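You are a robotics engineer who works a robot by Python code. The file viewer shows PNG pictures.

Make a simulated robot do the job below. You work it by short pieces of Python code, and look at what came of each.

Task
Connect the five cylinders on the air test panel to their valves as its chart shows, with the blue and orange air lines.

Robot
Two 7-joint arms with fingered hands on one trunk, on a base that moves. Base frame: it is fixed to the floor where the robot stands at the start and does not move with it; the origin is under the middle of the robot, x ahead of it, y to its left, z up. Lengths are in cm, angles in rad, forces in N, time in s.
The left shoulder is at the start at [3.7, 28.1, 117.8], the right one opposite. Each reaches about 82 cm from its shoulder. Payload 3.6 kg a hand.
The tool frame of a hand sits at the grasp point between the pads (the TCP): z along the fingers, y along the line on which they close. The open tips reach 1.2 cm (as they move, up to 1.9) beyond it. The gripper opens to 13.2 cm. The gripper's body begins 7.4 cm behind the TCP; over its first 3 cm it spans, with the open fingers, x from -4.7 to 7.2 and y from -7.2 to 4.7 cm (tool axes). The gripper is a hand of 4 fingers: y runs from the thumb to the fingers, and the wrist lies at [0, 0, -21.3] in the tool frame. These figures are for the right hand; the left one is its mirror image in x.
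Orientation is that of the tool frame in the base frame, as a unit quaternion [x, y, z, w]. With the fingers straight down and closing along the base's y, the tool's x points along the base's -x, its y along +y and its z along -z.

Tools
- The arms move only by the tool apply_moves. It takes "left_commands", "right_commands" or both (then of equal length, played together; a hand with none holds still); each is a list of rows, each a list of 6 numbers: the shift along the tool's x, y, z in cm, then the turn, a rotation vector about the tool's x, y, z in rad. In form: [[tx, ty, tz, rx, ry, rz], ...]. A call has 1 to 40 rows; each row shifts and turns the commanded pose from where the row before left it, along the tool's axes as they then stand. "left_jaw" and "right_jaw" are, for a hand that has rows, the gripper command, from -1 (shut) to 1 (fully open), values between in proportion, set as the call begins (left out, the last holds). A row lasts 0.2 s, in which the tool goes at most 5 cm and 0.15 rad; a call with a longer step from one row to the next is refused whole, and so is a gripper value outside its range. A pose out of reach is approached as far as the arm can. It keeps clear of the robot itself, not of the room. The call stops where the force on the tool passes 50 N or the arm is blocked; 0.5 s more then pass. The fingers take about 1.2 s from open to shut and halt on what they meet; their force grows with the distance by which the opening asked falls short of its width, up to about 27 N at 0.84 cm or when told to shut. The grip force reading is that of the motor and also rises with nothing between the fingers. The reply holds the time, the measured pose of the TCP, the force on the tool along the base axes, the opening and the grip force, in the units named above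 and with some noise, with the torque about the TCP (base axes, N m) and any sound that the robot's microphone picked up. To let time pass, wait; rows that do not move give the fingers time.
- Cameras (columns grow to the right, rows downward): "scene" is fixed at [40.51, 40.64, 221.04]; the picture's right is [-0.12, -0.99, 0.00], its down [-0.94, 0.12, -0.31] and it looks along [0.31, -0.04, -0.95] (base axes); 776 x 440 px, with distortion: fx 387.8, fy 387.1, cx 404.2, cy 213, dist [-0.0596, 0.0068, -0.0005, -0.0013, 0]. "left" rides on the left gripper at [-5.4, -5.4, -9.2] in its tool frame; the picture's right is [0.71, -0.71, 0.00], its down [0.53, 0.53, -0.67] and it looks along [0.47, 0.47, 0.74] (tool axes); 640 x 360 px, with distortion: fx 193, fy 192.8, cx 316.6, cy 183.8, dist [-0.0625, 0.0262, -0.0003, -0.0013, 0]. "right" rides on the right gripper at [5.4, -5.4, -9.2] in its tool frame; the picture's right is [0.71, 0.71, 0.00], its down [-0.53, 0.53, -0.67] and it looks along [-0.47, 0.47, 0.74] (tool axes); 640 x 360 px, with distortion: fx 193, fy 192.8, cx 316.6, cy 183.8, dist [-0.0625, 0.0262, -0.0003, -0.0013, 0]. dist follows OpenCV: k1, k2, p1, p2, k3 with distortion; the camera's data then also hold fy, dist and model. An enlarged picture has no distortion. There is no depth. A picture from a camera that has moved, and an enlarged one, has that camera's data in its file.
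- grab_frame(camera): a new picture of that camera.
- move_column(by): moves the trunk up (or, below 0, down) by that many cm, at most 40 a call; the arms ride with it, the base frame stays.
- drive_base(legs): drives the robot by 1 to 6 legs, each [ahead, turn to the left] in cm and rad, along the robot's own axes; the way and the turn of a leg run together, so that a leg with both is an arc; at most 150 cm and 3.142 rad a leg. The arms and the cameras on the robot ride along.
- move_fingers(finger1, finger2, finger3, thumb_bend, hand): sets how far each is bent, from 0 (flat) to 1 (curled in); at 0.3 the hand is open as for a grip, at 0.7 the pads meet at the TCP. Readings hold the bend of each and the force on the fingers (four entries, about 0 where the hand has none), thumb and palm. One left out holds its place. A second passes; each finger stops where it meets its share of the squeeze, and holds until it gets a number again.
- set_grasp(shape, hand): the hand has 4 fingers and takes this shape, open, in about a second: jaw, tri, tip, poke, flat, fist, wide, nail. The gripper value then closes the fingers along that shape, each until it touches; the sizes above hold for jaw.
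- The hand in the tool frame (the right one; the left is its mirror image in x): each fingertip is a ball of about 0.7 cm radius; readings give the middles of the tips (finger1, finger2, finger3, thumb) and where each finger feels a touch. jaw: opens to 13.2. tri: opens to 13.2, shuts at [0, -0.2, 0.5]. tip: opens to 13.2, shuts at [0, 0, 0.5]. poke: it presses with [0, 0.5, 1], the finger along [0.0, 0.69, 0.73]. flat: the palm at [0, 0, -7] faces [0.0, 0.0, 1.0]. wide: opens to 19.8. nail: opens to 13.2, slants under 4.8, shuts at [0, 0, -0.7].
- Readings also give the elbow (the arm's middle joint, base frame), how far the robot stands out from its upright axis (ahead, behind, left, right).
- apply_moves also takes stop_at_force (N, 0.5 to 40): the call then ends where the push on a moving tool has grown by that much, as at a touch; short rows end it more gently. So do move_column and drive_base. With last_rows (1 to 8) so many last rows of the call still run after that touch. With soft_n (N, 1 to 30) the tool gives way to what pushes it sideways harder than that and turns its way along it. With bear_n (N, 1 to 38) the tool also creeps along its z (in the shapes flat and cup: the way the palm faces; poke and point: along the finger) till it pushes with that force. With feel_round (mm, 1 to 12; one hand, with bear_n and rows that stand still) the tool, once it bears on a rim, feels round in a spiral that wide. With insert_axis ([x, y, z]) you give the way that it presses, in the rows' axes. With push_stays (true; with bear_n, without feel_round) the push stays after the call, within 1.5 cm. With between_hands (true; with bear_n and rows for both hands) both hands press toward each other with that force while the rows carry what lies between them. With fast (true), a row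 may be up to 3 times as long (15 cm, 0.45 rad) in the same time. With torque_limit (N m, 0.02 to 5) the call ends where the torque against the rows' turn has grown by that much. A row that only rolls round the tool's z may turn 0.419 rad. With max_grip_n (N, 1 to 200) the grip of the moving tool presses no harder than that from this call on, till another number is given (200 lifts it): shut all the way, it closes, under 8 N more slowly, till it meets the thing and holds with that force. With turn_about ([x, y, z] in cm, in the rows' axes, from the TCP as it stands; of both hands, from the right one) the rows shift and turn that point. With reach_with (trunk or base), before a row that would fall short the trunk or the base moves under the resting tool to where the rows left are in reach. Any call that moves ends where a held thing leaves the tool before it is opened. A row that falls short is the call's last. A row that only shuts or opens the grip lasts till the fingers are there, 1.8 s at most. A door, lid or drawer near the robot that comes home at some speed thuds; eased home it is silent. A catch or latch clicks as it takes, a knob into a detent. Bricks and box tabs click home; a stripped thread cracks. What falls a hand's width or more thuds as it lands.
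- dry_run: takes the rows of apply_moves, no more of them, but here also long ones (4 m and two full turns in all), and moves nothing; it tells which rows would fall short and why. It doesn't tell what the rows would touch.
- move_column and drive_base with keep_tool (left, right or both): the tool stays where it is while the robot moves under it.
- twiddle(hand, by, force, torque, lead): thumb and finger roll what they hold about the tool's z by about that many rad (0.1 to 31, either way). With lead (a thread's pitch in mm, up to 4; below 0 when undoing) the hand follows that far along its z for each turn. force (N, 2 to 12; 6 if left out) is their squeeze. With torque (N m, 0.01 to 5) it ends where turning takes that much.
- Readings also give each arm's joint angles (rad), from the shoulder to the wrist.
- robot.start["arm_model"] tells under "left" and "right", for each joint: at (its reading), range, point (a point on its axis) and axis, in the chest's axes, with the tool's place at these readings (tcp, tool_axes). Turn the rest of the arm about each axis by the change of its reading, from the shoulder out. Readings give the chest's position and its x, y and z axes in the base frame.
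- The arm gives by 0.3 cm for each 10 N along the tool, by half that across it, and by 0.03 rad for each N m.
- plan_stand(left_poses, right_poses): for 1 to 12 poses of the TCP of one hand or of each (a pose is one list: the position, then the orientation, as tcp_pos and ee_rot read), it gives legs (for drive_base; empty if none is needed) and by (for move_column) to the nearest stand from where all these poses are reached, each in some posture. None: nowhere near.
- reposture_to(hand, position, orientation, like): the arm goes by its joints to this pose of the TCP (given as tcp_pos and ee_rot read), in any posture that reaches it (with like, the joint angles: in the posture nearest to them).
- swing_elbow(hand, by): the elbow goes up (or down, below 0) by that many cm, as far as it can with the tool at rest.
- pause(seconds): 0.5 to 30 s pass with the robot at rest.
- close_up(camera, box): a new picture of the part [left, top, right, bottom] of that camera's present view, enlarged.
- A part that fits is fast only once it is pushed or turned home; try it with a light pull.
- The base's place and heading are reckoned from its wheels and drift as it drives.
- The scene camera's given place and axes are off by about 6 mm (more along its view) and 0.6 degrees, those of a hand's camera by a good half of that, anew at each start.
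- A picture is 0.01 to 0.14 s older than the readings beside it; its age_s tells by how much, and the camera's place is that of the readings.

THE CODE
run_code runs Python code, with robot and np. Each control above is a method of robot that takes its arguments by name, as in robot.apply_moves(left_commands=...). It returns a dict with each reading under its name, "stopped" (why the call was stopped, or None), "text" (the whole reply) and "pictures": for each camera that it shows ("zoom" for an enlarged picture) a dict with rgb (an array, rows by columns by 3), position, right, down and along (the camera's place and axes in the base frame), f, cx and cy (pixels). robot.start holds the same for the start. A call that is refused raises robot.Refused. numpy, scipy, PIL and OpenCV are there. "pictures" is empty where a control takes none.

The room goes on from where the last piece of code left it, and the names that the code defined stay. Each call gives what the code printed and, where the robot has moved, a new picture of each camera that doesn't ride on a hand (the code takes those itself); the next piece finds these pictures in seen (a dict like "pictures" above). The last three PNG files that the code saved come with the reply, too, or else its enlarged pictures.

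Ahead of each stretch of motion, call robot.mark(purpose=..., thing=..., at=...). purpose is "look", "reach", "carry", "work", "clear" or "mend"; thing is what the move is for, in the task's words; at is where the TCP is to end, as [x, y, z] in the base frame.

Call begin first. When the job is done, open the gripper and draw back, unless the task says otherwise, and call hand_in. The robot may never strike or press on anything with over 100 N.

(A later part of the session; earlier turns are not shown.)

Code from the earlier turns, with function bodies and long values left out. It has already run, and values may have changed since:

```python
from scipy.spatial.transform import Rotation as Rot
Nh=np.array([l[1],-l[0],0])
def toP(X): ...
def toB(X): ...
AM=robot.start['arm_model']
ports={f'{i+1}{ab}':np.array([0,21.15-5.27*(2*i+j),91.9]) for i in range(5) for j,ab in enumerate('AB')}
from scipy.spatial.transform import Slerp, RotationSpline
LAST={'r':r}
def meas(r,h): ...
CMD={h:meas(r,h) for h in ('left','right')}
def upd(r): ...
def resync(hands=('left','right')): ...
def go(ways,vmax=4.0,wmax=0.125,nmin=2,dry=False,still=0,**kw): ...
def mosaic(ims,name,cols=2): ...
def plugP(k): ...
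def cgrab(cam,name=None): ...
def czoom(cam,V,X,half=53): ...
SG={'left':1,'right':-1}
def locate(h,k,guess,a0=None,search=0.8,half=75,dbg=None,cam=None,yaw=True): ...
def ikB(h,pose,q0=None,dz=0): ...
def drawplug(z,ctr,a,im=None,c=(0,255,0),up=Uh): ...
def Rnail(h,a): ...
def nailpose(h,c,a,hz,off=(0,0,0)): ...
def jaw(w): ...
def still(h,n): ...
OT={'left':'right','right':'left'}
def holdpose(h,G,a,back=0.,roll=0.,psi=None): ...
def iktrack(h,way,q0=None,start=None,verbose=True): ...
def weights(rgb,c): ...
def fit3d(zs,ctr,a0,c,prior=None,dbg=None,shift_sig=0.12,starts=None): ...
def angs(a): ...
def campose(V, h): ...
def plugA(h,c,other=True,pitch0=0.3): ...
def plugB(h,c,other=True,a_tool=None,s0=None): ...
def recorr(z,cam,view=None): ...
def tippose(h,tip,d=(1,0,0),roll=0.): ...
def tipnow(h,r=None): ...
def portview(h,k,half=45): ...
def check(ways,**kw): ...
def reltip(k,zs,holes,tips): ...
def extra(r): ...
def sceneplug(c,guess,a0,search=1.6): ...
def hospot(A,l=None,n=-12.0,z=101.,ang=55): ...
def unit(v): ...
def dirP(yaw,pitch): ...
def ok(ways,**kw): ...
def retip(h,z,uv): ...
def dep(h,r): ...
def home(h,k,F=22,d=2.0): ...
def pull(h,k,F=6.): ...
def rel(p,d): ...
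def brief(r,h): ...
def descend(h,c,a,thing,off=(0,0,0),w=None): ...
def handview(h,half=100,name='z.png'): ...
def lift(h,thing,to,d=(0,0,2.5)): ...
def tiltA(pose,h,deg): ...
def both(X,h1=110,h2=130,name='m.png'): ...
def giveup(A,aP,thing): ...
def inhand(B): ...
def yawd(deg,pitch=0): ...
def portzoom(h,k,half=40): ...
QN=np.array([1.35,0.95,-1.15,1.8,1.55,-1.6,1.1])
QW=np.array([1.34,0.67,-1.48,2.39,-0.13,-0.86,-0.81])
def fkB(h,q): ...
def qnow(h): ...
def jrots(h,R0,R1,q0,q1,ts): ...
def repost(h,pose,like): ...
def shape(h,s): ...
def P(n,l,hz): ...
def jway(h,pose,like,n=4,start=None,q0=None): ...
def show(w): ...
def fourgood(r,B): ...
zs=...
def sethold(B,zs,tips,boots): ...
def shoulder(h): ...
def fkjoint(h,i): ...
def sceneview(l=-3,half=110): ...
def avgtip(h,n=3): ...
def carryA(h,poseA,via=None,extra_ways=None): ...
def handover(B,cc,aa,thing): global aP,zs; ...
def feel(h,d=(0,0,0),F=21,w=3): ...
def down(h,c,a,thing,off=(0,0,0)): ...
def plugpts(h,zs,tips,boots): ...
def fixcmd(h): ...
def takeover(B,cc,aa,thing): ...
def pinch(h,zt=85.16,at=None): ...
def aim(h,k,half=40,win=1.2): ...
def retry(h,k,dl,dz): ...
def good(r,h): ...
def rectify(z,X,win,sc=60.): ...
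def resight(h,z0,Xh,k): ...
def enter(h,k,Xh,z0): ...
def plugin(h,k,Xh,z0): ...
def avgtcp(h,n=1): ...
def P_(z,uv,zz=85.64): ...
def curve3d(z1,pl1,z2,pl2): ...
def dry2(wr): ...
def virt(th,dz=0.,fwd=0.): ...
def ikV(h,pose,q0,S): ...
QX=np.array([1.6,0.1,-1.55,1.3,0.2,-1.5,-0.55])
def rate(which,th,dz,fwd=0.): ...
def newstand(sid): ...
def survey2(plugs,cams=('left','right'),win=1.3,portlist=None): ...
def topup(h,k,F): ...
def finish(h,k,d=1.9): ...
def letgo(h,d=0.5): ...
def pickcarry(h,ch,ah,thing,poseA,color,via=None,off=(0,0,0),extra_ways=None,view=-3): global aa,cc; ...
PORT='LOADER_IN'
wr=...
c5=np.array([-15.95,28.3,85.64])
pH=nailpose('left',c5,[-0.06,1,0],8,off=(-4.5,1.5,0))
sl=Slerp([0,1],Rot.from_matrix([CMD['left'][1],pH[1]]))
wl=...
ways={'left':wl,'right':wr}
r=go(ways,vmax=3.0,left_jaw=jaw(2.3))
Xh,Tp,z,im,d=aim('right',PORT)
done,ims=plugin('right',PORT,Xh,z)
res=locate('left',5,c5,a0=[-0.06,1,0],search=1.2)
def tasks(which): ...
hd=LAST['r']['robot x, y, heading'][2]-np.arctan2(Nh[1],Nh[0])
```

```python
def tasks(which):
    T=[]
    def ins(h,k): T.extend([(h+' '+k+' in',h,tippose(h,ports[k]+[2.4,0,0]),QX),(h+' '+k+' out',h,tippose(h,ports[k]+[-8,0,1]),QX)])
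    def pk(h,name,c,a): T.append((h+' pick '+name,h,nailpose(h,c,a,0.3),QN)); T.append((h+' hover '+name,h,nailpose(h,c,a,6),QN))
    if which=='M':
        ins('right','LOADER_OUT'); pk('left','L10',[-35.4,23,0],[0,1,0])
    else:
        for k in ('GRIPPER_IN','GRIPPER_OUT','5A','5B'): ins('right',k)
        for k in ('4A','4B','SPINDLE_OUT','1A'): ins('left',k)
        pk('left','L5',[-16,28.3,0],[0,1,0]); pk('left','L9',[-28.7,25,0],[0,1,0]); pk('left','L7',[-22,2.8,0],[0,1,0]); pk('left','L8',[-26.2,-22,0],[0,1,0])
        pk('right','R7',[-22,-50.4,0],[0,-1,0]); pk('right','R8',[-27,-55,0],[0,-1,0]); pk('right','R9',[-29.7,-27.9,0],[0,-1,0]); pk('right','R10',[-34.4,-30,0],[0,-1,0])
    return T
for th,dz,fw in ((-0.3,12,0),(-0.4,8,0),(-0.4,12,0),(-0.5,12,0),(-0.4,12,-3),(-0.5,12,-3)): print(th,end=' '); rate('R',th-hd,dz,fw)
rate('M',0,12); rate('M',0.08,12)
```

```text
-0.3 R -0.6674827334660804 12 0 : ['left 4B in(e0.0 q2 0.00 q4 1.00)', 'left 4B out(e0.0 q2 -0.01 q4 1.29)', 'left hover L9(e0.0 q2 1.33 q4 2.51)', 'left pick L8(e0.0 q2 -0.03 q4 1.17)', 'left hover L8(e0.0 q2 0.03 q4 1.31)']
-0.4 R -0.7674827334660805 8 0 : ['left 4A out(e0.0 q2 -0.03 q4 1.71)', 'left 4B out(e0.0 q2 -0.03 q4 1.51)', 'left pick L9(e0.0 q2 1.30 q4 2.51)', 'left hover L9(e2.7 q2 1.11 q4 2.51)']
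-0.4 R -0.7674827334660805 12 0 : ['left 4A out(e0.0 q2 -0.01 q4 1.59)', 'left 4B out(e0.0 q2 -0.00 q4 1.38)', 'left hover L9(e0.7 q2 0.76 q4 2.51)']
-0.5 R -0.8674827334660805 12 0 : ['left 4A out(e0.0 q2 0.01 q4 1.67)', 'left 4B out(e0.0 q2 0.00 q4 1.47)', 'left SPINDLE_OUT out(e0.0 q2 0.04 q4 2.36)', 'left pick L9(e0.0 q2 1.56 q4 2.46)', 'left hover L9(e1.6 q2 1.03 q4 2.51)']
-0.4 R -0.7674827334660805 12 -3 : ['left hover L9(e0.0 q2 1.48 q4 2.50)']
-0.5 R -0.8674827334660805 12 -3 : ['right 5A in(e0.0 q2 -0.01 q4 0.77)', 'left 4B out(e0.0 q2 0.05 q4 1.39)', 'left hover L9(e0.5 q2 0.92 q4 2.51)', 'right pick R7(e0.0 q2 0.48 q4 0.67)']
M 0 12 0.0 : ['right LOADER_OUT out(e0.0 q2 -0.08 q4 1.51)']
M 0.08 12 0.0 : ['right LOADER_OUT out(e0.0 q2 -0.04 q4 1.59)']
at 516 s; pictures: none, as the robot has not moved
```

```python
import inspect
import dis
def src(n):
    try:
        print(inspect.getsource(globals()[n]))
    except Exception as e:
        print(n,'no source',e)
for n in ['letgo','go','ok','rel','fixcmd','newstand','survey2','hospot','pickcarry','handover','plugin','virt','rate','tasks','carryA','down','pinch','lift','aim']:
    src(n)
```

```text
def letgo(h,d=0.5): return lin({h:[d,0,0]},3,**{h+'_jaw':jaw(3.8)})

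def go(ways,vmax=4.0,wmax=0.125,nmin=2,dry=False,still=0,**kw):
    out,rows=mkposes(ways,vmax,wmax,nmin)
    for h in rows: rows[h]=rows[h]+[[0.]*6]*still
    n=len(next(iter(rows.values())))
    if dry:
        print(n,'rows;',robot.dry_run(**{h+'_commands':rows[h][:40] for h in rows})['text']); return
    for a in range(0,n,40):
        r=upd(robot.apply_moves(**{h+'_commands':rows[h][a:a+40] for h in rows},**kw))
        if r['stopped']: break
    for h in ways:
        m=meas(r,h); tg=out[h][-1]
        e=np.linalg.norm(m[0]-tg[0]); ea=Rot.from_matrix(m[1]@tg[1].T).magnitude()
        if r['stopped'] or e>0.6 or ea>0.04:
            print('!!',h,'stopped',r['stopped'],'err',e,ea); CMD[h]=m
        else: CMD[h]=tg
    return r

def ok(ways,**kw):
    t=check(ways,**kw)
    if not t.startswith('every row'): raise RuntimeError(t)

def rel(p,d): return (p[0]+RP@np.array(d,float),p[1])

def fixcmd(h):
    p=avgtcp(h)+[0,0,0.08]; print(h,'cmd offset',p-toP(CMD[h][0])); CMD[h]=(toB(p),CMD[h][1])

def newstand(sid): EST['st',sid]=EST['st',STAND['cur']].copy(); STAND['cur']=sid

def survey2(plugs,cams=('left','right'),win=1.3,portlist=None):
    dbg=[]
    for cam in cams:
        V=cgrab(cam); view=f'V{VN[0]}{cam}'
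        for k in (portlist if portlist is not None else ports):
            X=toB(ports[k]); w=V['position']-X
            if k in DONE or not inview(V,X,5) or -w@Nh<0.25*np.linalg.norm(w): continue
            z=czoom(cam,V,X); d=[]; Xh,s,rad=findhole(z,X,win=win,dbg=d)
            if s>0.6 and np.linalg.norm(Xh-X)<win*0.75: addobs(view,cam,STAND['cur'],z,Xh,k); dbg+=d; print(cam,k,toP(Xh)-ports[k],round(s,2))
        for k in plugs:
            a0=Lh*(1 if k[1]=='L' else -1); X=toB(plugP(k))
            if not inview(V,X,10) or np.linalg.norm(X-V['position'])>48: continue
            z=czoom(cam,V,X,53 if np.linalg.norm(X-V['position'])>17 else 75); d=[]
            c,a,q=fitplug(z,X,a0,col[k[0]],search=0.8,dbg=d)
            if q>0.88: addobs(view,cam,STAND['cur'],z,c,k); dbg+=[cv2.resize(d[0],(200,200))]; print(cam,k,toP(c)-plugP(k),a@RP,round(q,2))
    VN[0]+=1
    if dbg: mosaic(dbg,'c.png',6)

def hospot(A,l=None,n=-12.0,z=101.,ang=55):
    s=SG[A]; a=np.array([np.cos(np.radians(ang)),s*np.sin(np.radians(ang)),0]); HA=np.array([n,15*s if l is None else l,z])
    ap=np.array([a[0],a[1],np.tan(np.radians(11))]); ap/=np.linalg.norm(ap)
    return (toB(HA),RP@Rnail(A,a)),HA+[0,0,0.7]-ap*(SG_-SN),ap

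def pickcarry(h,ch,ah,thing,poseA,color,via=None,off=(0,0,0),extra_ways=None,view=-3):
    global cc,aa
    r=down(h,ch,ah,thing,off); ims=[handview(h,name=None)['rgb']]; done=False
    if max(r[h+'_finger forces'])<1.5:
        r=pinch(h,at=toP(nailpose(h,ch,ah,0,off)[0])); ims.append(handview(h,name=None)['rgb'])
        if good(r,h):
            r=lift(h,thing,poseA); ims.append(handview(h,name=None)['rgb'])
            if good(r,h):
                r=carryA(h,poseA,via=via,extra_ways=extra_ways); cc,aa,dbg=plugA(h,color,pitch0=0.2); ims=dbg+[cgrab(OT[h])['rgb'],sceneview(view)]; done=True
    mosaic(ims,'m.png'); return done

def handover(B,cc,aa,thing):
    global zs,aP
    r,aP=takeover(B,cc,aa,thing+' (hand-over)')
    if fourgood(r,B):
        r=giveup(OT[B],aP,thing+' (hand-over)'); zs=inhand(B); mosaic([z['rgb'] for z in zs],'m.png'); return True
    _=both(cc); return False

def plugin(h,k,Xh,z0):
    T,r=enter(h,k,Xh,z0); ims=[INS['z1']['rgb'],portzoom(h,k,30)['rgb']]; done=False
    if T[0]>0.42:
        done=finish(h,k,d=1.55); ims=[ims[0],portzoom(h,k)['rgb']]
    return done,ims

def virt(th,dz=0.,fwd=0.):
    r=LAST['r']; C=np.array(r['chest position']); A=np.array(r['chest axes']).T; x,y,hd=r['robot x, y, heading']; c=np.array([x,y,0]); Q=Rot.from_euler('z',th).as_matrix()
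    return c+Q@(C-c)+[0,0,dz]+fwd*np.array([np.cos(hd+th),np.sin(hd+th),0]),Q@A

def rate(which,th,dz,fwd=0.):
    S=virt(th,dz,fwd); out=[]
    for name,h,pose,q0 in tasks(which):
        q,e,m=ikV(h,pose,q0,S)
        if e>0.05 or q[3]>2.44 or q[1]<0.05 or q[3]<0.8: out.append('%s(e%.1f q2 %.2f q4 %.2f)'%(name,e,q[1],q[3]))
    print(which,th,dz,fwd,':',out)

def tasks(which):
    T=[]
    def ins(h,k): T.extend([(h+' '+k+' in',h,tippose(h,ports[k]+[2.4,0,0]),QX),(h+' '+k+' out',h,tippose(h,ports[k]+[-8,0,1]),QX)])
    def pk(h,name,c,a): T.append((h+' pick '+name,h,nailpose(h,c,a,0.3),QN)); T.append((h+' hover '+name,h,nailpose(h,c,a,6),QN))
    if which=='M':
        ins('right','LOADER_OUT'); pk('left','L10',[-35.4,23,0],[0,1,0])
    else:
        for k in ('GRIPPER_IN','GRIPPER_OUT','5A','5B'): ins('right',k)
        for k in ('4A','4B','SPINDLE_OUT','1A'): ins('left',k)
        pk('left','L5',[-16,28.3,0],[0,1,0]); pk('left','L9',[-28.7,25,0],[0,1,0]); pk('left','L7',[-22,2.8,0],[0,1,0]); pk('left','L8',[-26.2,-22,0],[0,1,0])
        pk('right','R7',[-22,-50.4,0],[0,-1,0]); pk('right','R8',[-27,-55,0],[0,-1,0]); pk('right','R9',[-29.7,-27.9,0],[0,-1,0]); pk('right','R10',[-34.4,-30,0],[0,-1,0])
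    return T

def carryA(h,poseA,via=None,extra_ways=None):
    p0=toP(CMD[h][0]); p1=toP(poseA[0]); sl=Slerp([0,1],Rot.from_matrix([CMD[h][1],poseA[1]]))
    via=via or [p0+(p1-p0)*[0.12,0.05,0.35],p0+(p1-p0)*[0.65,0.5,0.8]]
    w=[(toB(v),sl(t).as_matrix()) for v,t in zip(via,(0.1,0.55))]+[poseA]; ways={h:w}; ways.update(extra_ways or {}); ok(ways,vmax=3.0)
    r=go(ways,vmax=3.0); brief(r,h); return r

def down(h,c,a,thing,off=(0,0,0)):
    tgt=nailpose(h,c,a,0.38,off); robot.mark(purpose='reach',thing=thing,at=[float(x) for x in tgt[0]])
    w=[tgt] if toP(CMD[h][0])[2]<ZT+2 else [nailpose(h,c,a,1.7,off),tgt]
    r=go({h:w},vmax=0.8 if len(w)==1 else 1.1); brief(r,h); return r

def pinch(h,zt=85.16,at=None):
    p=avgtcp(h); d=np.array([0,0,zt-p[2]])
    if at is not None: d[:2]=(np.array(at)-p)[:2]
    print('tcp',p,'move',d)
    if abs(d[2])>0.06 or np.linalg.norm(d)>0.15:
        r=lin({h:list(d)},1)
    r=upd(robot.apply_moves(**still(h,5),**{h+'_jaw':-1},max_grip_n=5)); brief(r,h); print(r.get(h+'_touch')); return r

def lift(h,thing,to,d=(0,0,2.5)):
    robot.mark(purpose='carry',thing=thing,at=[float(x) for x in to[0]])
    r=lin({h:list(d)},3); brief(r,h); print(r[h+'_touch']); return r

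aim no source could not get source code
at 516 s; pictures: none, as the robot has not moved
```

```python
ims=[cgrab('left')['rgb'],cgrab('right')['rgb']]
mosaic(ims,'m.png')
s=sceneview(-3,110); 
from PIL import Image
Image.fromarray(s).save('s.png')
Image.fromarray(robot.grab_frame(camera='scene')['pictures']['scene']['rgb']).resize((1552,880)).save('t.png')
r=LAST['r']
for h in ('left','right'): print(h,toP(meas(r,h)[0]),qnow(h).round(2))
print(r['text'])
```

```text
left [-20.37  31.02  92.68] [ 1.36  0.84 -1.27  1.74  1.52 -1.5   0.87]
right [ -2.81  10.18 104.8 ] [ 1.87  0.39 -1.87  1.79  0.66 -1.8  -0.07]
clock: 516.2
left_tcp_pos: [56.59, 70.88, 92.68]
left_ee_rot: [0.599, 0.801, -0.002, 0.0]
left_contact_force: [-0.1, 0.9, -0.7]
left_mean force: [0.13, 0.25, 0.09]
left_wrist_torque: [0.0, -0.03, -0.01]
left_grip_width: 2.22
left_grip_force: 0.2
left_shape: nail
left_bend: [0.06, 0.68, 0.05, 0.57]
left_finger forces: [0.0, 0.0, 0.0, 0.0, 0.0, 0.1]
left_fingertips: [[-9.63, 0.01, -1.07], [0.04, 1.82, -0.69], [9.59, 0.0, -0.87], [0.0, -1.89, -0.63]]
left_joint angles: [1.365, 0.841, -1.271, 1.742, 1.524, -1.503, 0.867]
left_elbow: [30.71, 84.11, 116.24]
right_tcp_pos: [78.33, 54.45, 104.8]
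right_ee_rot: [-0.373, 0.688, -0.181, 0.595]
right_contact_force: [4.8, 2.0, -1.8]
right_mean force: [4.51, 1.03, -0.75]
right_wrist_torque: [0.02, 0.01, 0.0]
right_grip_width: 0.72
right_grip_force: 15.9
right_shape: jaw
right_bend: [0.67, 0.67, 0.69, 0.68]
right_finger forces: [15.1, 15.8, 13.4, 0.0, 15.6, 0.0]
right_fingertips: [[1.11, 0.0, 0.57], [-0.03, 1.13, 0.6], [-1.02, -0.01, 0.42], [-0.03, -0.98, 0.56]]
right_touch: [[0.85, 0.12, 0.44], [0.15, 0.69, 0.49], [-0.58, -0.13, 0.51], [-0.08, -0.68, 0.6]]
right_joint angles: [1.871, 0.389, -1.866, 1.794, 0.66, -1.799, -0.068]
right_elbow: [70.37, 29.6, 125.73]
right joints allow a turn about the tool's z of: [4.538, -1.745]
trunk travel left (down, up): [-43.9, 23.7]
robot x, y, heading: [27.36, 31.23, 0.591]
stands out: [57.0, 26.1, 48.6, 34.2]
chest position: [28.28, 31.22, 116.0]
chest axes: [[0.8311, 0.5556, -0.0264], [-0.5558, 0.8313, 0.0003], [0.0221, 0.0144, 0.9997]]
at 516 s; pictures: m.png, s.png, t.png
```

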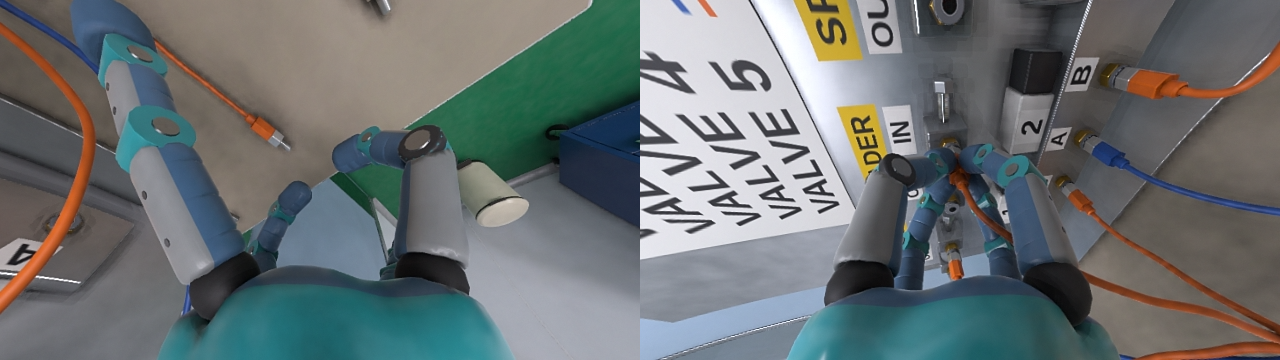

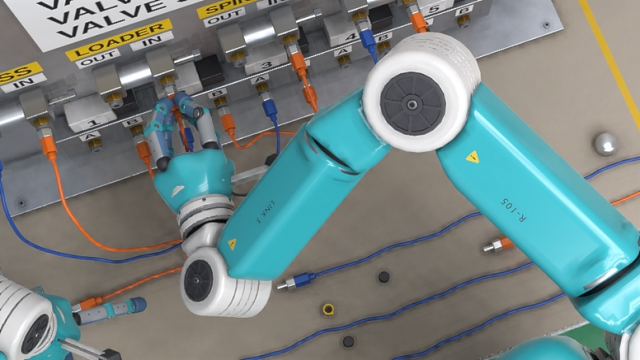

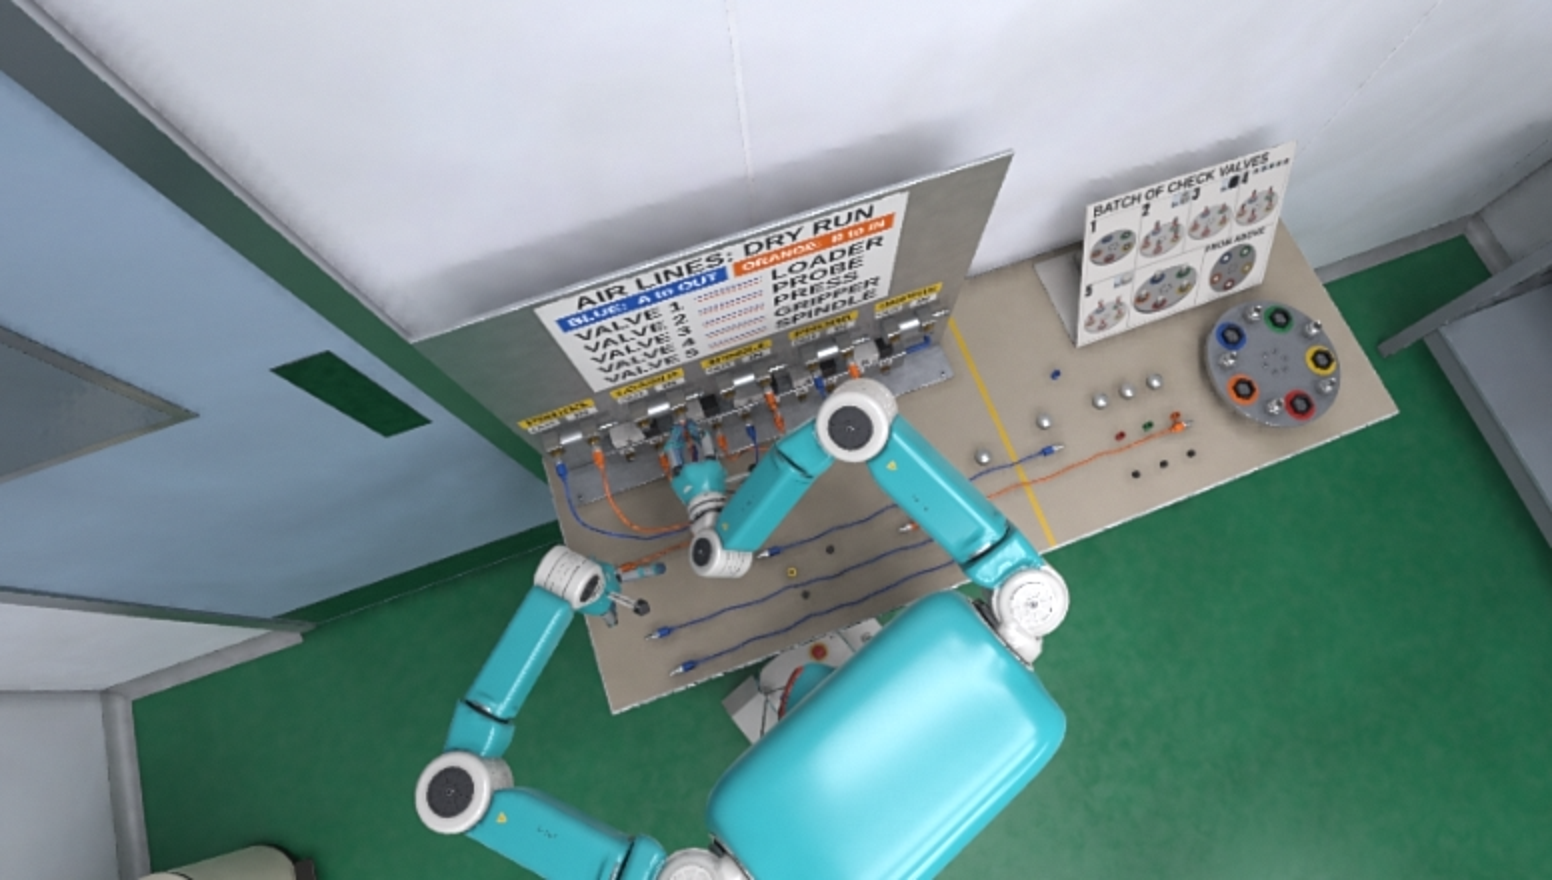

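```python
def rateT(T,th,dz,fwd=0.):
    S=virt(th,dz,fwd); out=[]
    for name,h,pose,q0 in T:
        q,e,m=ikV(h,pose,q0,S)
        if e>0.05 or q[3]>2.44 or q[1]<0.05 or q[3]<0.8: out.append('%s(e%.1f q2 %.2f q4 %.2f q6 %.2f)'%(name,e,q[1],q[3],q[5]))
    print(th,dz,fwd,':',out)
def TT(ins_=(),pk_=()):
    T=[]
    for h,k in ins_: T.extend([(h+' '+k+' in',h,tippose(h,ports[k]+[2.4,0,0]),QX),(h+' '+k+' out',h,tippose(h,ports[k]+[-8,0,1]),QX)])
    for h,name,c,a in pk_: T.append((h+' pick '+name,h,nailpose(h,c,a,0.3),QN)); T.append((h+' hover '+name,h,nailpose(h,c,a,6),QN))
    return T
T=TT([('left','1A'),('left','SPINDLE_OUT'),('right','LOADER_OUT'),('right','5B'),('right','5A')],[('right','R10',[-34.4,-30,0],[0,-1,0]),('right','R9',[-29.7,-27.9,0],[0,-1,0]),('right','R7',[-22,-50.4,0],[0,-1,0]),('left','L10',[-35.4,23,0],[0,1,0]),('left','L7',[-22,3,0],[0,1,0])])
for dz in (0,8,12,16,20,23): rateT(T,0,dz)
print()
for dz in (12,16,20): rateT(T,-0.77,dz,-3)
for dz in (12,16,20): rateT(T,-0.37,dz,0)
print(AM['left']['range'])
```

```text
0 0 0.0 : ['right LOADER_OUT out(e0.0 q2 0.04 q4 1.69 q6 -1.69)', 'right 5B out(e2.0 q2 1.27 q4 2.51 q6 -2.01)', 'right 5A out(e1.6 q2 1.13 q4 2.51 q6 -2.01)', 'right pick R10(e5.5 q2 2.06 q4 2.51 q6 -0.71)', 'right hover R10(e7.9 q2 2.57 q4 2.51 q6 -0.33)', 'right pick R9(e4.1 q2 1.12 q4 2.51 q6 -1.71)', 'right hover R9(e4.4 q2 1.94 q4 2.51 q6 -1.07)']
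0 8 0.0 : ['left SPINDLE_OUT in(e0.0 q2 0.03 q4 1.38 q6 -1.24)', 'right LOADER_OUT out(e0.0 q2 -0.00 q4 1.59 q6 -1.87)', 'right pick R10(e2.4 q2 1.43 q4 2.51 q6 -0.76)', 'right hover R10(e4.5 q2 2.57 q4 2.51 q6 -0.33)', 'right pick R9(e0.1 q2 0.53 q4 2.51 q6 -1.89)', 'right hover R9(e3.2 q2 0.91 q4 2.51 q6 -1.84)']
0 12 0.0 : ['left SPINDLE_OUT in(e0.0 q2 -0.01 q4 1.30 q6 -1.20)', 'right LOADER_OUT out(e0.0 q2 -0.08 q4 1.51 q6 -1.81)', 'right pick R10(e0.0 q2 1.45 q4 2.51 q6 -1.11)', 'right hover R10(e3.1 q2 0.81 q4 2.51 q6 -1.65)', 'right hover R9(e1.1 q2 0.61 q4 2.51 q6 -1.91)', 'left pick L7(e0.0 q2 0.03 q4 1.27 q6 -1.24)']
0 16 0.0 : ['left SPINDLE_OUT in(e0.0 q2 -0.06 q4 1.19 q6 -1.12)', 'right LOADER_OUT out(e0.0 q2 -0.10 q4 1.42 q6 -1.85)', 'right hover R10(e0.7 q2 1.32 q4 2.51 q6 -0.87)', 'right hover R9(e0.0 q2 1.49 q4 2.49 q6 -1.09)', 'left pick L7(e0.0 q2 -0.03 q4 1.14 q6 -1.23)', 'left hover L7(e0.0 q2 0.05 q4 1.32 q6 -1.25)']
0 20 0.0 : ['left SPINDLE_OUT in(e0.0 q2 -0.11 q4 1.05 q6 -1.03)', 'left SPINDLE_OUT out(e0.0 q2 0.03 q4 1.55 q6 -1.43)', 'right LOADER_OUT in(e0.0 q2 0.02 q4 1.05 q6 -1.62)', 'right LOADER_OUT out(e0.0 q2 -0.12 q4 1.30 q6 -1.86)', 'left pick L7(e0.0 q2 -0.09 q4 0.97 q6 -1.18)', 'left hover L7(e0.0 q2 -0.00 q4 1.20 q6 -1.23)']
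0 23 0.0 : ['left 1A in(e0.0 q2 0.02 q4 0.56 q6 -0.65)', 'left SPINDLE_OUT in(e0.0 q2 -0.16 q4 0.92 q6 -0.99)', 'left SPINDLE_OUT out(e0.0 q2 0.01 q4 1.46 q6 -1.28)', 'right LOADER_OUT in(e0.0 q2 -0.05 q4 0.92 q6 -1.52)', 'right LOADER_OUT out(e0.0 q2 -0.08 q4 1.20 q6 -1.88)', 'left pick L7(e0.0 q2 -0.16 q4 0.81 q6 -1.14)', 'left hover L7(e0.0 q2 -0.05 q4 1.09 q6 -1.22)']

-0.77 12 -3 : ['right LOADER_OUT in(e7.8 q2 -0.40 q4 0.83 q6 -0.87)', 'right LOADER_OUT out(e4.8 q2 -0.40 q4 1.13 q6 -1.25)', 'left pick L10(e0.0 q2 1.36 q4 2.51 q6 -1.20)', 'left hover L10(e3.1 q2 0.43 q4 2.51 q6 -2.01)']
-0.77 16 -3 : ['right LOADER_OUT in(e8.9 q2 -0.40 q4 0.81 q6 -0.83)', 'right LOADER_OUT out(e5.5 q2 -0.40 q4 1.09 q6 -1.18)', 'right 5B in(e0.0 q2 0.14 q4 0.77 q6 -0.66)', 'right 5A in(e0.0 q2 0.03 q4 0.72 q6 -0.67)', 'right pick R7(e0.0 q2 0.59 q4 0.77 q6 -1.15)', 'left hover L10(e0.2 q2 0.14 q4 2.51 q6 -1.89)']
-0.77 20 -3 : ['right LOADER_OUT in(e10.0 q2 -0.40 q4 0.78 q6 -0.78)', 'right LOADER_OUT out(e6.3 q2 -0.40 q4 1.04 q6 -1.10)', 'right 5B in(e0.0 q2 -0.13 q4 0.20 q6 -0.52)', 'right 5A in(e0.4 q2 -0.22 q4 0.19 q6 -0.54)', 'right pick R7(e0.0 q2 0.42 q4 0.47 q6 -1.09)']
-0.37 12 0 : ['right LOADER_OUT in(e0.0 q2 -0.40 q4 0.64 q6 -1.29)', 'right LOADER_OUT out(e0.0 q2 -0.32 q4 1.14 q6 -1.71)', 'right hover R10(e0.0 q2 1.29 q4 2.47 q6 -1.32)', 'left hover L10(e0.0 q2 1.18 q4 2.50 q6 -1.34)']
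-0.37 16 0 : ['right LOADER_OUT in(e1.0 q2 -0.40 q4 0.61 q6 -1.23)', 'right LOADER_OUT out(e0.0 q2 -0.37 q4 1.02 q6 -1.63)']
-0.37 20 0 : ['right LOADER_OUT in(e2.1 q2 -0.40 q4 0.57 q6 -1.16)', 'right LOADER_OUT out(e0.3 q2 -0.40 q4 0.90 q6 -1.55)']
[[-1.15192, 2.96706], [-0.40143, 2.56563], [-2.56563, 2.56563], [0.03491, 2.51327], [-2.86234, 2.86234], [-2.00713, 2.00713], [-3.00197, 3.00197]]
at 516 s; pictures: none, as the robot has not moved
```

```python
h='right'
tgt=rel(CMD[h],[-2.4,0,14.4])
robot.mark(purpose='clear',thing='orange air line in LOADER IN',at=[float(x) for x in tgt[0]])
r=letgo(h); brief(r,h)
base=CMD[h]
w=[rel(base,[-1.4,0,0.3]),rel(base,[-2.8,0,1.5])]
ok({h:w},vmax=1.5); r=go({h:w},vmax=1.5); brief(r,h); print(extra(r))
z=portzoom(h,'LOADER_IN',70); mosaic([z['rgb'],cgrab(h)['rgb']],'m.png')
```

```text
right TCP [ -2.49  10.1  104.78] F [ 0.58 -1.05 -1.1 ] ff [0.0, 0.1, 0.0, 0.1, 0.0, 0.0] tips [0.   2.35 0.53] [-0.05 -2.52  0.47] side 2.5 -2.29 [] 
right TCP [ -5.37  10.15 106.19] F [ 1.21 -0.99  0.3 ] ff [0.1, 0.1, 0.0, 0.0, 0.0, 0.0] tips [0.   2.67 0.62] [-0.05 -2.52  0.47] side 2.59 -2.54 [] 
[]
at 519 s; pictures: scene, m.png
```

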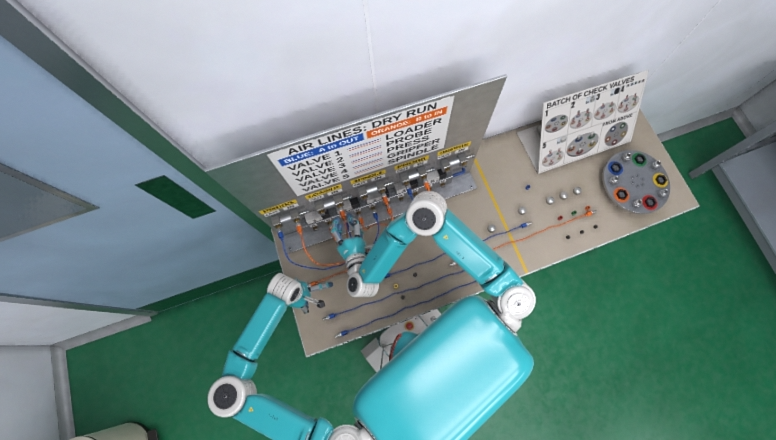

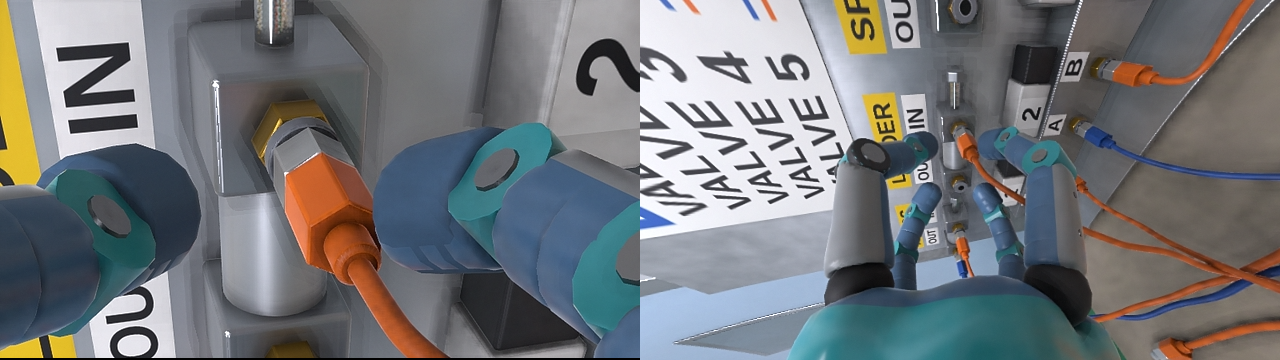

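```python
r=upd(robot.move_column(by=13,keep_tool='left')); print(r['text']); resync()
for h in ('left','right'): print(h,toP(meas(r,h)[0]),qnow(h).round(2),toP(np.array(r[h+'_elbow'])))
ims=[cgrab('left')['rgb'],cgrab('right')['rgb']]
mosaic(ims,'m.png')
```

```text
clock: 521.4
left_tcp_pos: [56.6, 70.92, 92.66]
left_ee_rot: [0.599, 0.801, -0.002, 0.0]
left_contact_force: [0.2, 0.6, 0.2]
left_wrist_torque: [0.01, -0.01, -0.02]
left_grip_width: 2.22
left_grip_force: 0.1
left_shape: nail
left_bend: [0.06, 0.68, 0.05, 0.57]
left_finger forces: [0.1, 0.1, 0.0, 0.0, 0.0, 0.0]
left_fingertips: [[-9.63, 0.01, -1.07], [0.04, 1.82, -0.69], [9.59, 0.0, -0.87], [0.0, -1.89, -0.63]]
left_joint angles: [1.162, 0.703, -1.407, 1.564, 1.326, -1.293, 0.81]
left_elbow: [31.15, 82.51, 122.84]
right_tcp_pos: [75.81, 53.99, 119.26]
right_ee_rot: [-0.374, 0.688, -0.18, 0.595]
right_contact_force: [0.3, -0.2, -0.6]
right_wrist_torque: [0.02, 0.0, -0.01]
right_grip_width: 3.7
right_grip_force: 0.1
right_shape: jaw
right_bend: [0.58, 0.58, 0.59, 0.59]
right_finger forces: [0.0, 0.0, 0.1, 0.1, 0.1, 0.0]
right_fingertips: [[2.59, 0.0, 0.59], [0.0, 2.67, 0.62], [-2.54, -0.01, 0.49], [-0.05, -2.52, 0.47]]
right_joint angles: [1.639, 0.403, -1.6, 1.838, 0.44, -1.997, -0.295]
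right_elbow: [72.05, 28.03, 133.64]
trunk travel left (down, up): [-56.9, 10.7]
robot x, y, heading: [27.35, 31.23, 0.591]
stands out: [55.3, 26.1, 47.3, 35.3]
chest position: [27.69, 31.11, 129.47]
chest axes: [[0.8313, 0.5558, -0.0036], [-0.5558, 0.8313, -0.0002], [0.0029, 0.0022, 1.0]]
left [-20.35  31.06  92.66] [ 1.16  0.7  -1.41  1.56  1.33 -1.29  0.81] [-42.59  48.   122.84]
right [ -5.37  10.29 119.26] [ 1.64  0.4  -1.6   1.84  0.44 -2.   -0.3 ] [-14.79 -14.19 133.64]
at 521 s; pictures: scene, m.png
```

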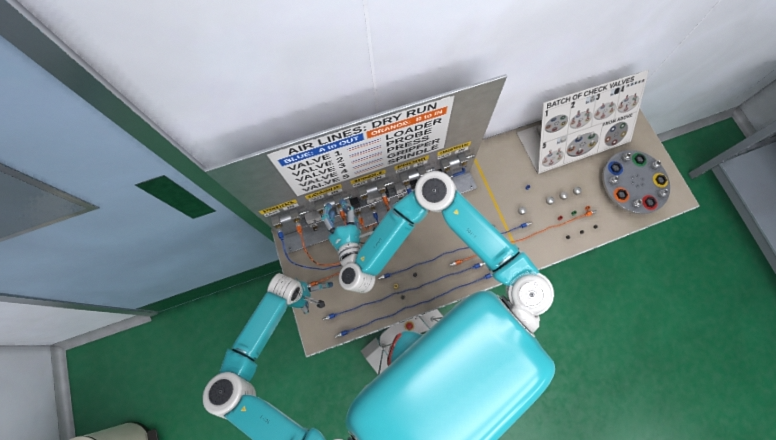

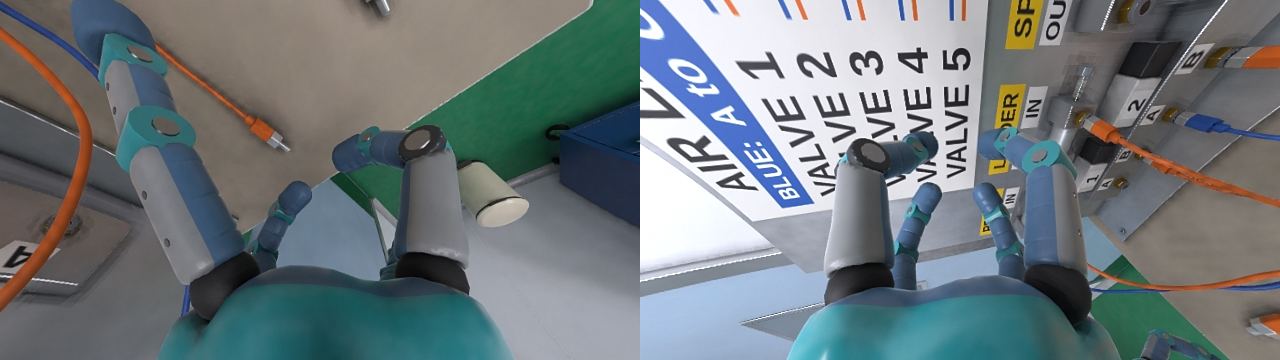

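```python
HP=np.arctan2(Nh[1],Nh[0]); print('panel heading',HP)
def virt2(n,l,hd,dz=0.):
    r=LAST['r']; C=np.array(r['chest position']); A=np.array(r['chest axes']).T; x,y,h0=r['robot x, y, heading']; c=np.array([x,y,0]); Q=Rot.from_euler('z',HP+hd-h0).as_matrix()
    c2=toB([n,l,0]); c2[2]=0
    return c2+Q@(C-c)+[0,0,dz],Q@A
def rate2(T,n,l,hd,dz=0.,allq=False):
    S=virt2(n,l,hd,dz); out=[]
    for name,h,pose,q0 in T:
        q,e,m=ikV(h,pose,q0,S)
        if allq or e>0.05 or q[3]>2.44 or q[1]<0.0 or q[3]<0.8 or abs(q[5])>1.93: out.append('%s(e%.1f q2 %.2f q4 %.2f q6 %.2f)'%(name,e,q[1],q[3],q[5]))
    print(n,l,hd,dz,':',out)
T=TT([('left','GRIPPER_OUT'),('left','GRIPPER_IN'),('left','4B'),('right','4B'),('right','4A'),('right','GRIPPER_IN'),('right','5A'),('left','SPINDLE_OUT')],[('right','R7',[-22,-50.4,0],[0,-1,0]),('right','R8',[-27,-58,0],[0,-1,0]),('left','L8',[-26.2,-22,0],[0,1,0])])
for n,l,hd,dz in [(-57.7,-1.2,-0.4,0),(-57.7,-1.2,-0.6,0),(-57.7,-1.2,-0.6,-10),(-57.7,-1.2,-0.8,-10),(-58,-12,-0.45,-10),(-58,-20,-0.4,-10),(-58,-20,-0.4,0),(-58,-28,-0.2,-5)]: rate2(T,n,l,hd,dz)
T=TT([('right','5B'),('right','5A'),('right','4A'),('right','4B'),('left','1A'),('left','SPINDLE_OUT'),('right','LOADER_OUT')],[('right','R10',[-34.4,-30,0],[0,-1,0]),('right','R9',[-29.7,-27.9,0],[0,-1,0]),('left','L7',[-22,3,0],[0,1,0])])
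rate2(T,-57.7,-1.2,0.367,0,True)
```

```text
panel heading 0.22351726653391948
-57.7 -1.2 -0.4 0 : ['left GRIPPER_OUT in(e0.0 q2 -0.12 q4 0.81 q6 -1.53)', 'left GRIPPER_OUT out(e0.0 q2 -0.18 q4 1.10 q6 -1.79)', 'left GRIPPER_IN in(e1.8 q2 -0.40 q4 0.28 q6 -1.22)', 'left GRIPPER_IN out(e0.6 q2 -0.40 q4 0.63 q6 -1.61)', 'right 4A in(e0.0 q2 -0.14 q4 0.81 q6 -0.84)']
-57.7 -1.2 -0.6 0 : ['left GRIPPER_OUT out(e0.0 q2 -0.04 q4 1.35 q6 -1.78)', 'left GRIPPER_IN in(e0.0 q2 -0.07 q4 0.70 q6 -1.56)', 'left GRIPPER_IN out(e0.0 q2 -0.16 q4 0.96 q6 -1.76)', 'left 4B out(e0.0 q2 -0.00 q4 1.48 q6 -1.84)', 'right 4B in(e0.0 q2 -0.33 q4 0.46 q6 -0.55)', 'right 4A in(e1.1 q2 -0.40 q4 0.46 q6 -0.59)', 'right 4A out(e0.0 q2 -0.08 q4 1.23 q6 -1.03)', 'right 5A in(e0.0 q2 -0.17 q4 0.61 q6 -0.54)', 'left SPINDLE_OUT in(e0.0 q2 0.88 q4 2.22 q6 -2.00)', 'right pick R7(e0.0 q2 0.30 q4 0.50 q6 -1.19)', 'right pick R8(e0.0 q2 0.46 q4 0.53 q6 -1.19)']
-57.7 -1.2 -0.6 -10 : ['left GRIPPER_IN out(e0.0 q2 -0.07 q4 1.18 q6 -1.71)', 'right 4B in(e0.0 q2 -0.06 q4 1.06 q6 -0.79)', 'right 4A in(e0.0 q2 -0.21 q4 0.95 q6 -0.83)', 'left SPINDLE_OUT out(e1.5 q2 -0.15 q4 2.51 q6 -1.26)']
-57.7 -1.2 -0.8 -10 : ['right 4B in(e0.0 q2 -0.36 q4 0.68 q6 -0.54)', 'right 4B out(e0.0 q2 -0.02 q4 1.45 q6 -0.94)', 'right 4A in(e1.4 q2 -0.40 q4 0.74 q6 -0.61)', 'right 4A out(e0.0 q2 -0.15 q4 1.38 q6 -0.99)', 'right 5A in(e0.0 q2 -0.24 q4 0.75 q6 -0.48)', 'left SPINDLE_OUT in(e1.6 q2 0.92 q4 2.51 q6 -1.95)', 'left SPINDLE_OUT out(e4.4 q2 -0.09 q4 2.51 q6 -1.39)', 'right pick R7(e1.0 q2 0.03 q4 0.19 q6 -1.29)', 'right hover R7(e0.2 q2 0.05 q4 0.20 q6 -1.40)', 'right pick R8(e0.9 q2 0.17 q4 0.19 q6 -1.30)', 'right hover R8(e0.1 q2 0.19 q4 0.20 q6 -1.41)']
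-58 -12 -0.45 -10 : ['right 4B in(e0.0 q2 -0.20 q4 0.99 q6 -1.01)', 'right 4B out(e0.0 q2 -0.03 q4 1.54 q6 -1.37)', 'right 4A in(e0.0 q2 -0.40 q4 0.74 q6 -0.96)', 'right 4A out(e0.0 q2 -0.20 q4 1.37 q6 -1.34)', 'right 5A in(e0.0 q2 -0.04 q4 1.15 q6 -0.98)', 'left SPINDLE_OUT in(e0.0 q2 1.33 q4 2.49 q6 -1.79)', 'left SPINDLE_OUT out(e5.1 q2 0.29 q4 2.51 q6 -1.90)']
-58 -20 -0.4 -10 : ['right 4B in(e0.5 q2 -0.40 q4 0.74 q6 -1.00)', 'right 4B out(e0.0 q2 -0.25 q4 1.31 q6 -1.38)', 'right 4A in(e3.7 q2 -0.40 q4 0.80 q6 -0.96)', 'right 4A out(e0.6 q2 -0.40 q4 1.12 q6 -1.37)', 'right 5A in(e0.0 q2 -0.23 q4 0.96 q6 -1.05)', 'right 5A out(e0.0 q2 -0.07 q4 1.50 q6 -1.44)', 'left SPINDLE_OUT in(e0.0 q2 1.55 q4 2.51 q6 -1.55)', 'left SPINDLE_OUT out(e7.8 q2 1.21 q4 2.51 q6 -2.01)']
-58 -20 -0.4 0 : ['right 4B in(e3.8 q2 -0.40 q4 0.60 q6 -0.80)', 'right 4B out(e0.0 q2 -0.35 q4 0.94 q6 -1.14)', 'right 4A in(e6.7 q2 -0.40 q4 0.68 q6 -0.79)', 'right 4A out(e2.5 q2 -0.40 q4 0.92 q6 -1.10)', 'right 5A in(e1.1 q2 -0.40 q4 0.50 q6 -0.79)', 'right 5A out(e0.0 q2 -0.16 q4 1.16 q6 -1.16)', 'left SPINDLE_OUT out(e1.4 q2 1.23 q4 2.51 q6 -2.01)']
-58 -28 -0.2 -5 : ['right 4B in(e3.1 q2 -0.40 q4 0.64 q6 -1.02)', 'right 4B out(e0.3 q2 -0.40 q4 0.95 q6 -1.40)', 'right 4A in(e6.3 q2 -0.40 q4 0.69 q6 -0.96)', 'right 4A out(e3.8 q2 -0.40 q4 0.99 q6 -1.31)', 'right 5A in(e0.0 q2 -0.40 q4 0.58 q6 -1.05)', 'right 5A out(e0.0 q2 -0.22 q4 1.21 q6 -1.42)', 'left SPINDLE_OUT out(e1.5 q2 1.34 q4 2.51 q6 -1.66)']
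-57.7 -1.2 0.367 0 : ['right 5B in(e0.0 q2 1.10 q4 1.90 q6 -1.57)', 'right 5B out(e0.0 q2 1.13 q4 2.15 q6 -1.71)', 'right 5A in(e0.0 q2 0.98 q4 1.88 q6 -1.62)', 'right 5A out(e0.0 q2 0.98 q4 2.12 q6 -1.75)', 'right 4A in(e0.0 q2 0.73 q4 1.75 q6 -1.66)', 'right 4A out(e0.0 q2 0.67 q4 1.99 q6 -1.78)', 'right 4B in(e0.0 q2 0.85 q4 1.83 q6 -1.67)', 'right 4B out(e0.0 q2 0.83 q4 2.07 q6 -1.77)', 'left 1A in(e0.0 q2 0.29 q4 1.16 q6 -0.84)', 'left 1A out(e0.0 q2 0.50 q4 1.65 q6 -1.14)', 'left SPINDLE_OUT in(e0.0 q2 -0.04 q4 1.23 q6 -1.14)', 'left SPINDLE_OUT out(e0.0 q2 0.06 q4 1.69 q6 -1.47)', 'right LOADER_OUT in(e0.0 q2 0.10 q4 1.24 q6 -1.69)', 'right LOADER_OUT out(e0.0 q2 -0.09 q4 1.47 q6 -1.82)', 'right pick R10(e0.0 q2 1.44 q4 2.45 q6 -1.06)', 'right hover R10(e2.2 q2 1.43 q4 2.51 q6 -0.75)', 'right pick R9(e0.0 q2 1.41 q4 2.38 q6 -1.06)', 'right hover R9(e0.0 q2 1.07 q4 2.51 q6 -1.55)', 'left pick L7(e0.0 q2 -0.01 q4 1.19 q6 -1.23)', 'left hover L7(e0.0 q2 0.06 q4 1.34 q6 -1.25)']
at 521 s; pictures: none, as the robot has not moved
```

```python
def hoeval(A,HO,verbose=True):
    B=OT[A]; poseA,G,aP=hospot(A,**HO); poseA=tiltA(poseA,A,8); a=dirP(SG[A]*HO['ang'],2)
    pW=holdpose(B,G,a,9.5); pG=holdpose(B,G,a,0); up=rel(poseA,unit([a[0],a[1],0])*4+[0,0,7])
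    s=''
    for nm,h,p,q0 in (('A',A,poseA,QN),('Aup',A,up,QN),('W',B,pW,QW),('G',B,pG,QW)):
        q,e,m,j=ikB(h,p,q0=q0); s+=' %s e%.1f q2 %.2f q4 %.2f q6 %.2f|'%(nm,e,q[1],q[3],q[5])
    if verbose: print(HO,s,'elbowB',j[3].round(0))
    return poseA,G,pW
for HO in [dict(l=0,n=-22,z=102,ang=70),dict(l=2,n=-21,z=102,ang=66),dict(l=2,n=-21,z=102,ang=75),dict(l=5,n=-21,z=103,ang=66),dict(l=10,n=-21,z=103,ang=66),dict(l=16,n=-21,z=103,ang=66),dict(l=20,n=-21,z=103,ang=60)]: hoeval('left',HO)
for HO in [dict(l=0,n=-22,z=104,ang=60),dict(l=-3,n=-24,z=106,ang=50),dict(l=0,n=-25,z=106,ang=45),dict(l=3,n=-26,z=106,ang=45),dict(l=3,n=-28,z=106,ang=50),dict(l=-6,n=-27,z=105,ang=50)]: hoeval('right',HO)
print(plugP((7,'L')),plugP((7,'R')))
```

```text
{'l': 0, 'n': -22, 'z': 102, 'ang': 70}  A e0.0 q2 0.11 q4 1.43 q6 -1.22| Aup e0.0 q2 0.26 q4 1.49 q6 -1.28| W e1.9 q2 1.33 q4 2.51 q6 -0.98| G e0.0 q2 1.19 q4 2.46 q6 -0.58| elbowB [-25. -48. 118.]
{'l': 2, 'n': -21, 'z': 102, 'ang': 66}  A e0.0 q2 0.15 q4 1.42 q6 -1.24| Aup e0.0 q2 0.28 q4 1.46 q6 -1.30| W e2.5 q2 1.14 q4 2.51 q6 -1.18| G e0.0 q2 1.10 q4 2.44 q6 -0.75| elbowB [-22. -45. 118.]
{'l': 2, 'n': -21, 'z': 102, 'ang': 75}  A e0.0 q2 0.16 q4 1.44 q6 -1.22| Aup e0.0 q2 0.31 q4 1.52 q6 -1.28| W e0.4 q2 1.31 q4 2.51 q6 -0.88| G e0.0 q2 1.16 q4 2.38 q6 -0.46| elbowB [-23. -47. 119.]
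{'l': 5, 'n': -21, 'z': 103, 'ang': 66}  A e0.0 q2 0.24 q4 1.50 q6 -1.24| Aup e0.0 q2 0.37 q4 1.51 q6 -1.31| W e3.0 q2 0.97 q4 2.51 q6 -1.30| G e0.0 q2 1.00 q4 2.43 q6 -0.82| elbowB [-21. -42. 116.]
{'l': 10, 'n': -21, 'z': 103, 'ang': 66}  A e0.0 q2 0.38 q4 1.58 q6 -1.24| Aup e0.0 q2 0.50 q4 1.58 q6 -1.31| W e2.1 q2 0.61 q4 2.51 q6 -1.55| G e0.0 q2 0.80 q4 2.33 q6 -0.86| elbowB [-21. -38. 112.]
{'l': 16, 'n': -21, 'z': 103, 'ang': 66}  A e0.0 q2 0.53 q4 1.65 q6 -1.25| Aup e0.0 q2 0.65 q4 1.63 q6 -1.32| W e0.0 q2 0.67 q4 2.51 q6 -1.39| G e0.0 q2 0.64 q4 2.19 q6 -0.96| elbowB [-18. -30. 113.]
{'l': 20, 'n': -21, 'z': 103, 'ang': 60}  A e0.0 q2 0.62 q4 1.66 q6 -1.26| Aup e0.0 q2 0.71 q4 1.60 q6 -1.34| W e0.0 q2 0.57 q4 2.43 q6 -1.28| G e0.0 q2 0.46 q4 2.08 q6 -1.13| elbowB [-18. -24. 113.]
{'l': 0, 'n': -22, 'z': 104, 'ang': 60}  A e0.0 q2 0.86 q4 2.16 q6 -1.22| Aup e0.0 q2 1.03 q4 2.21 q6 -1.36| W e0.0 q2 0.93 q4 2.27 q6 -0.24| G e0.0 q2 0.60 q4 2.02 q6 -0.31| elbowB [-43.  46. 117.]
{'l': -3, 'n': -24, 'z': 106, 'ang': 50}  A e0.0 q2 0.95 q4 2.29 q6 -1.21| Aup e0.0 q2 1.07 q4 2.29 q6 -1.51| W e0.0 q2 0.76 q4 2.49 q6 -0.75| G e0.0 q2 0.47 q4 2.18 q6 -0.72| elbowB [-43.  42. 114.]
{'l': 0, 'n': -25, 'z': 106, 'ang': 45}  A e0.0 q2 0.84 q4 2.22 q6 -1.21| Aup e0.0 q2 0.98 q4 2.23 q6 -1.44| W e1.0 q2 0.08 q4 2.51 q6 -1.58| G e0.0 q2 0.54 q4 2.27 q6 -0.82| elbowB [-45.  44. 113.]
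{'l': 3, 'n': -26, 'z': 106, 'ang': 45}  A e0.0 q2 0.73 q4 2.16 q6 -1.19| Aup e0.0 q2 0.91 q4 2.18 q6 -1.31| W e2.0 q2 0.42 q4 2.51 q6 -1.36| G e0.0 q2 0.65 q4 2.34 q6 -0.77| elbowB [-48.  47. 114.]
{'l': 3, 'n': -28, 'z': 106, 'ang': 50}  A e0.0 q2 0.71 q4 2.21 q6 -1.18| Aup e0.0 q2 0.89 q4 2.25 q6 -1.35| W e1.6 q2 0.10 q4 2.51 q6 -1.38| G e0.0 q2 0.69 q4 2.37 q6 -0.67| elbowB [-50.  48. 113.]
{'l': -6, 'n': -27, 'z': 105, 'ang': 50}  A e0.0 q2 1.00 q4 2.44 q6 -1.26| Aup e0.0 q2 1.11 q4 2.45 q6 -1.55| W e0.0 q2 0.42 q4 2.51 q6 -1.20| G e0.0 q2 0.38 q4 2.20 q6 -0.83| elbowB [-43.  40. 111.]
[-21.98   2.95  85.64] [-21.88 -50.25  85.64]
at 521 s; pictures: none, as the robot has not moved
```

```python
for HO in [dict(l=1,n=-21,z=100,ang=75),dict(l=1,n=-21,z=100,ang=82),dict(l=2,n=-21.5,z=99,ang=78),dict(l=1,n=-20,z=101,ang=80)]: hoeval('left',HO)
S=cgrab('scene'); z=czoom('scene',S,toB([-18,12,86]),75); Image.fromarray(z['rgb']).save('s.png')
```

```text
{'l': 1, 'n': -21, 'z': 100, 'ang': 75}  A e0.0 q2 0.11 q4 1.40 q6 -1.21| Aup e0.0 q2 0.27 q4 1.49 q6 -1.26| W e0.0 q2 1.51 q4 2.50 q6 -0.31| G e0.0 q2 1.17 q4 2.33 q6 -0.42| elbowB [-24. -47. 118.]
{'l': 1, 'n': -21, 'z': 100, 'ang': 82}  A e0.0 q2 0.12 q4 1.41 q6 -1.20| Aup e0.0 q2 0.28 q4 1.54 q6 -1.25| W e0.0 q2 1.54 q4 2.41 q6 -0.20| G e0.0 q2 1.20 q4 2.27 q6 -0.22| elbowB [-24. -47. 119.]
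{'l': 2, 'n': -21.5, 'z': 99, 'ang': 78}  A e0.0 q2 0.14 q4 1.44 q6 -1.20| Aup e0.0 q2 0.30 q4 1.55 q6 -1.25| W e0.0 q2 1.46 q4 2.45 q6 -0.24| G e0.0 q2 1.13 q4 2.28 q6 -0.34| elbowB [-24. -47. 117.]
{'l': 1, 'n': -20, 'z': 101, 'ang': 80}  A e0.0 q2 0.11 q4 1.37 q6 -1.22| Aup e0.0 q2 0.27 q4 1.48 q6 -1.27| W e0.0 q2 1.57 q4 2.44 q6 -0.24| G e0.0 q2 1.21 q4 2.29 q6 -0.26| elbowB [-23. -47. 120.]
at 521 s; pictures: s.png
```

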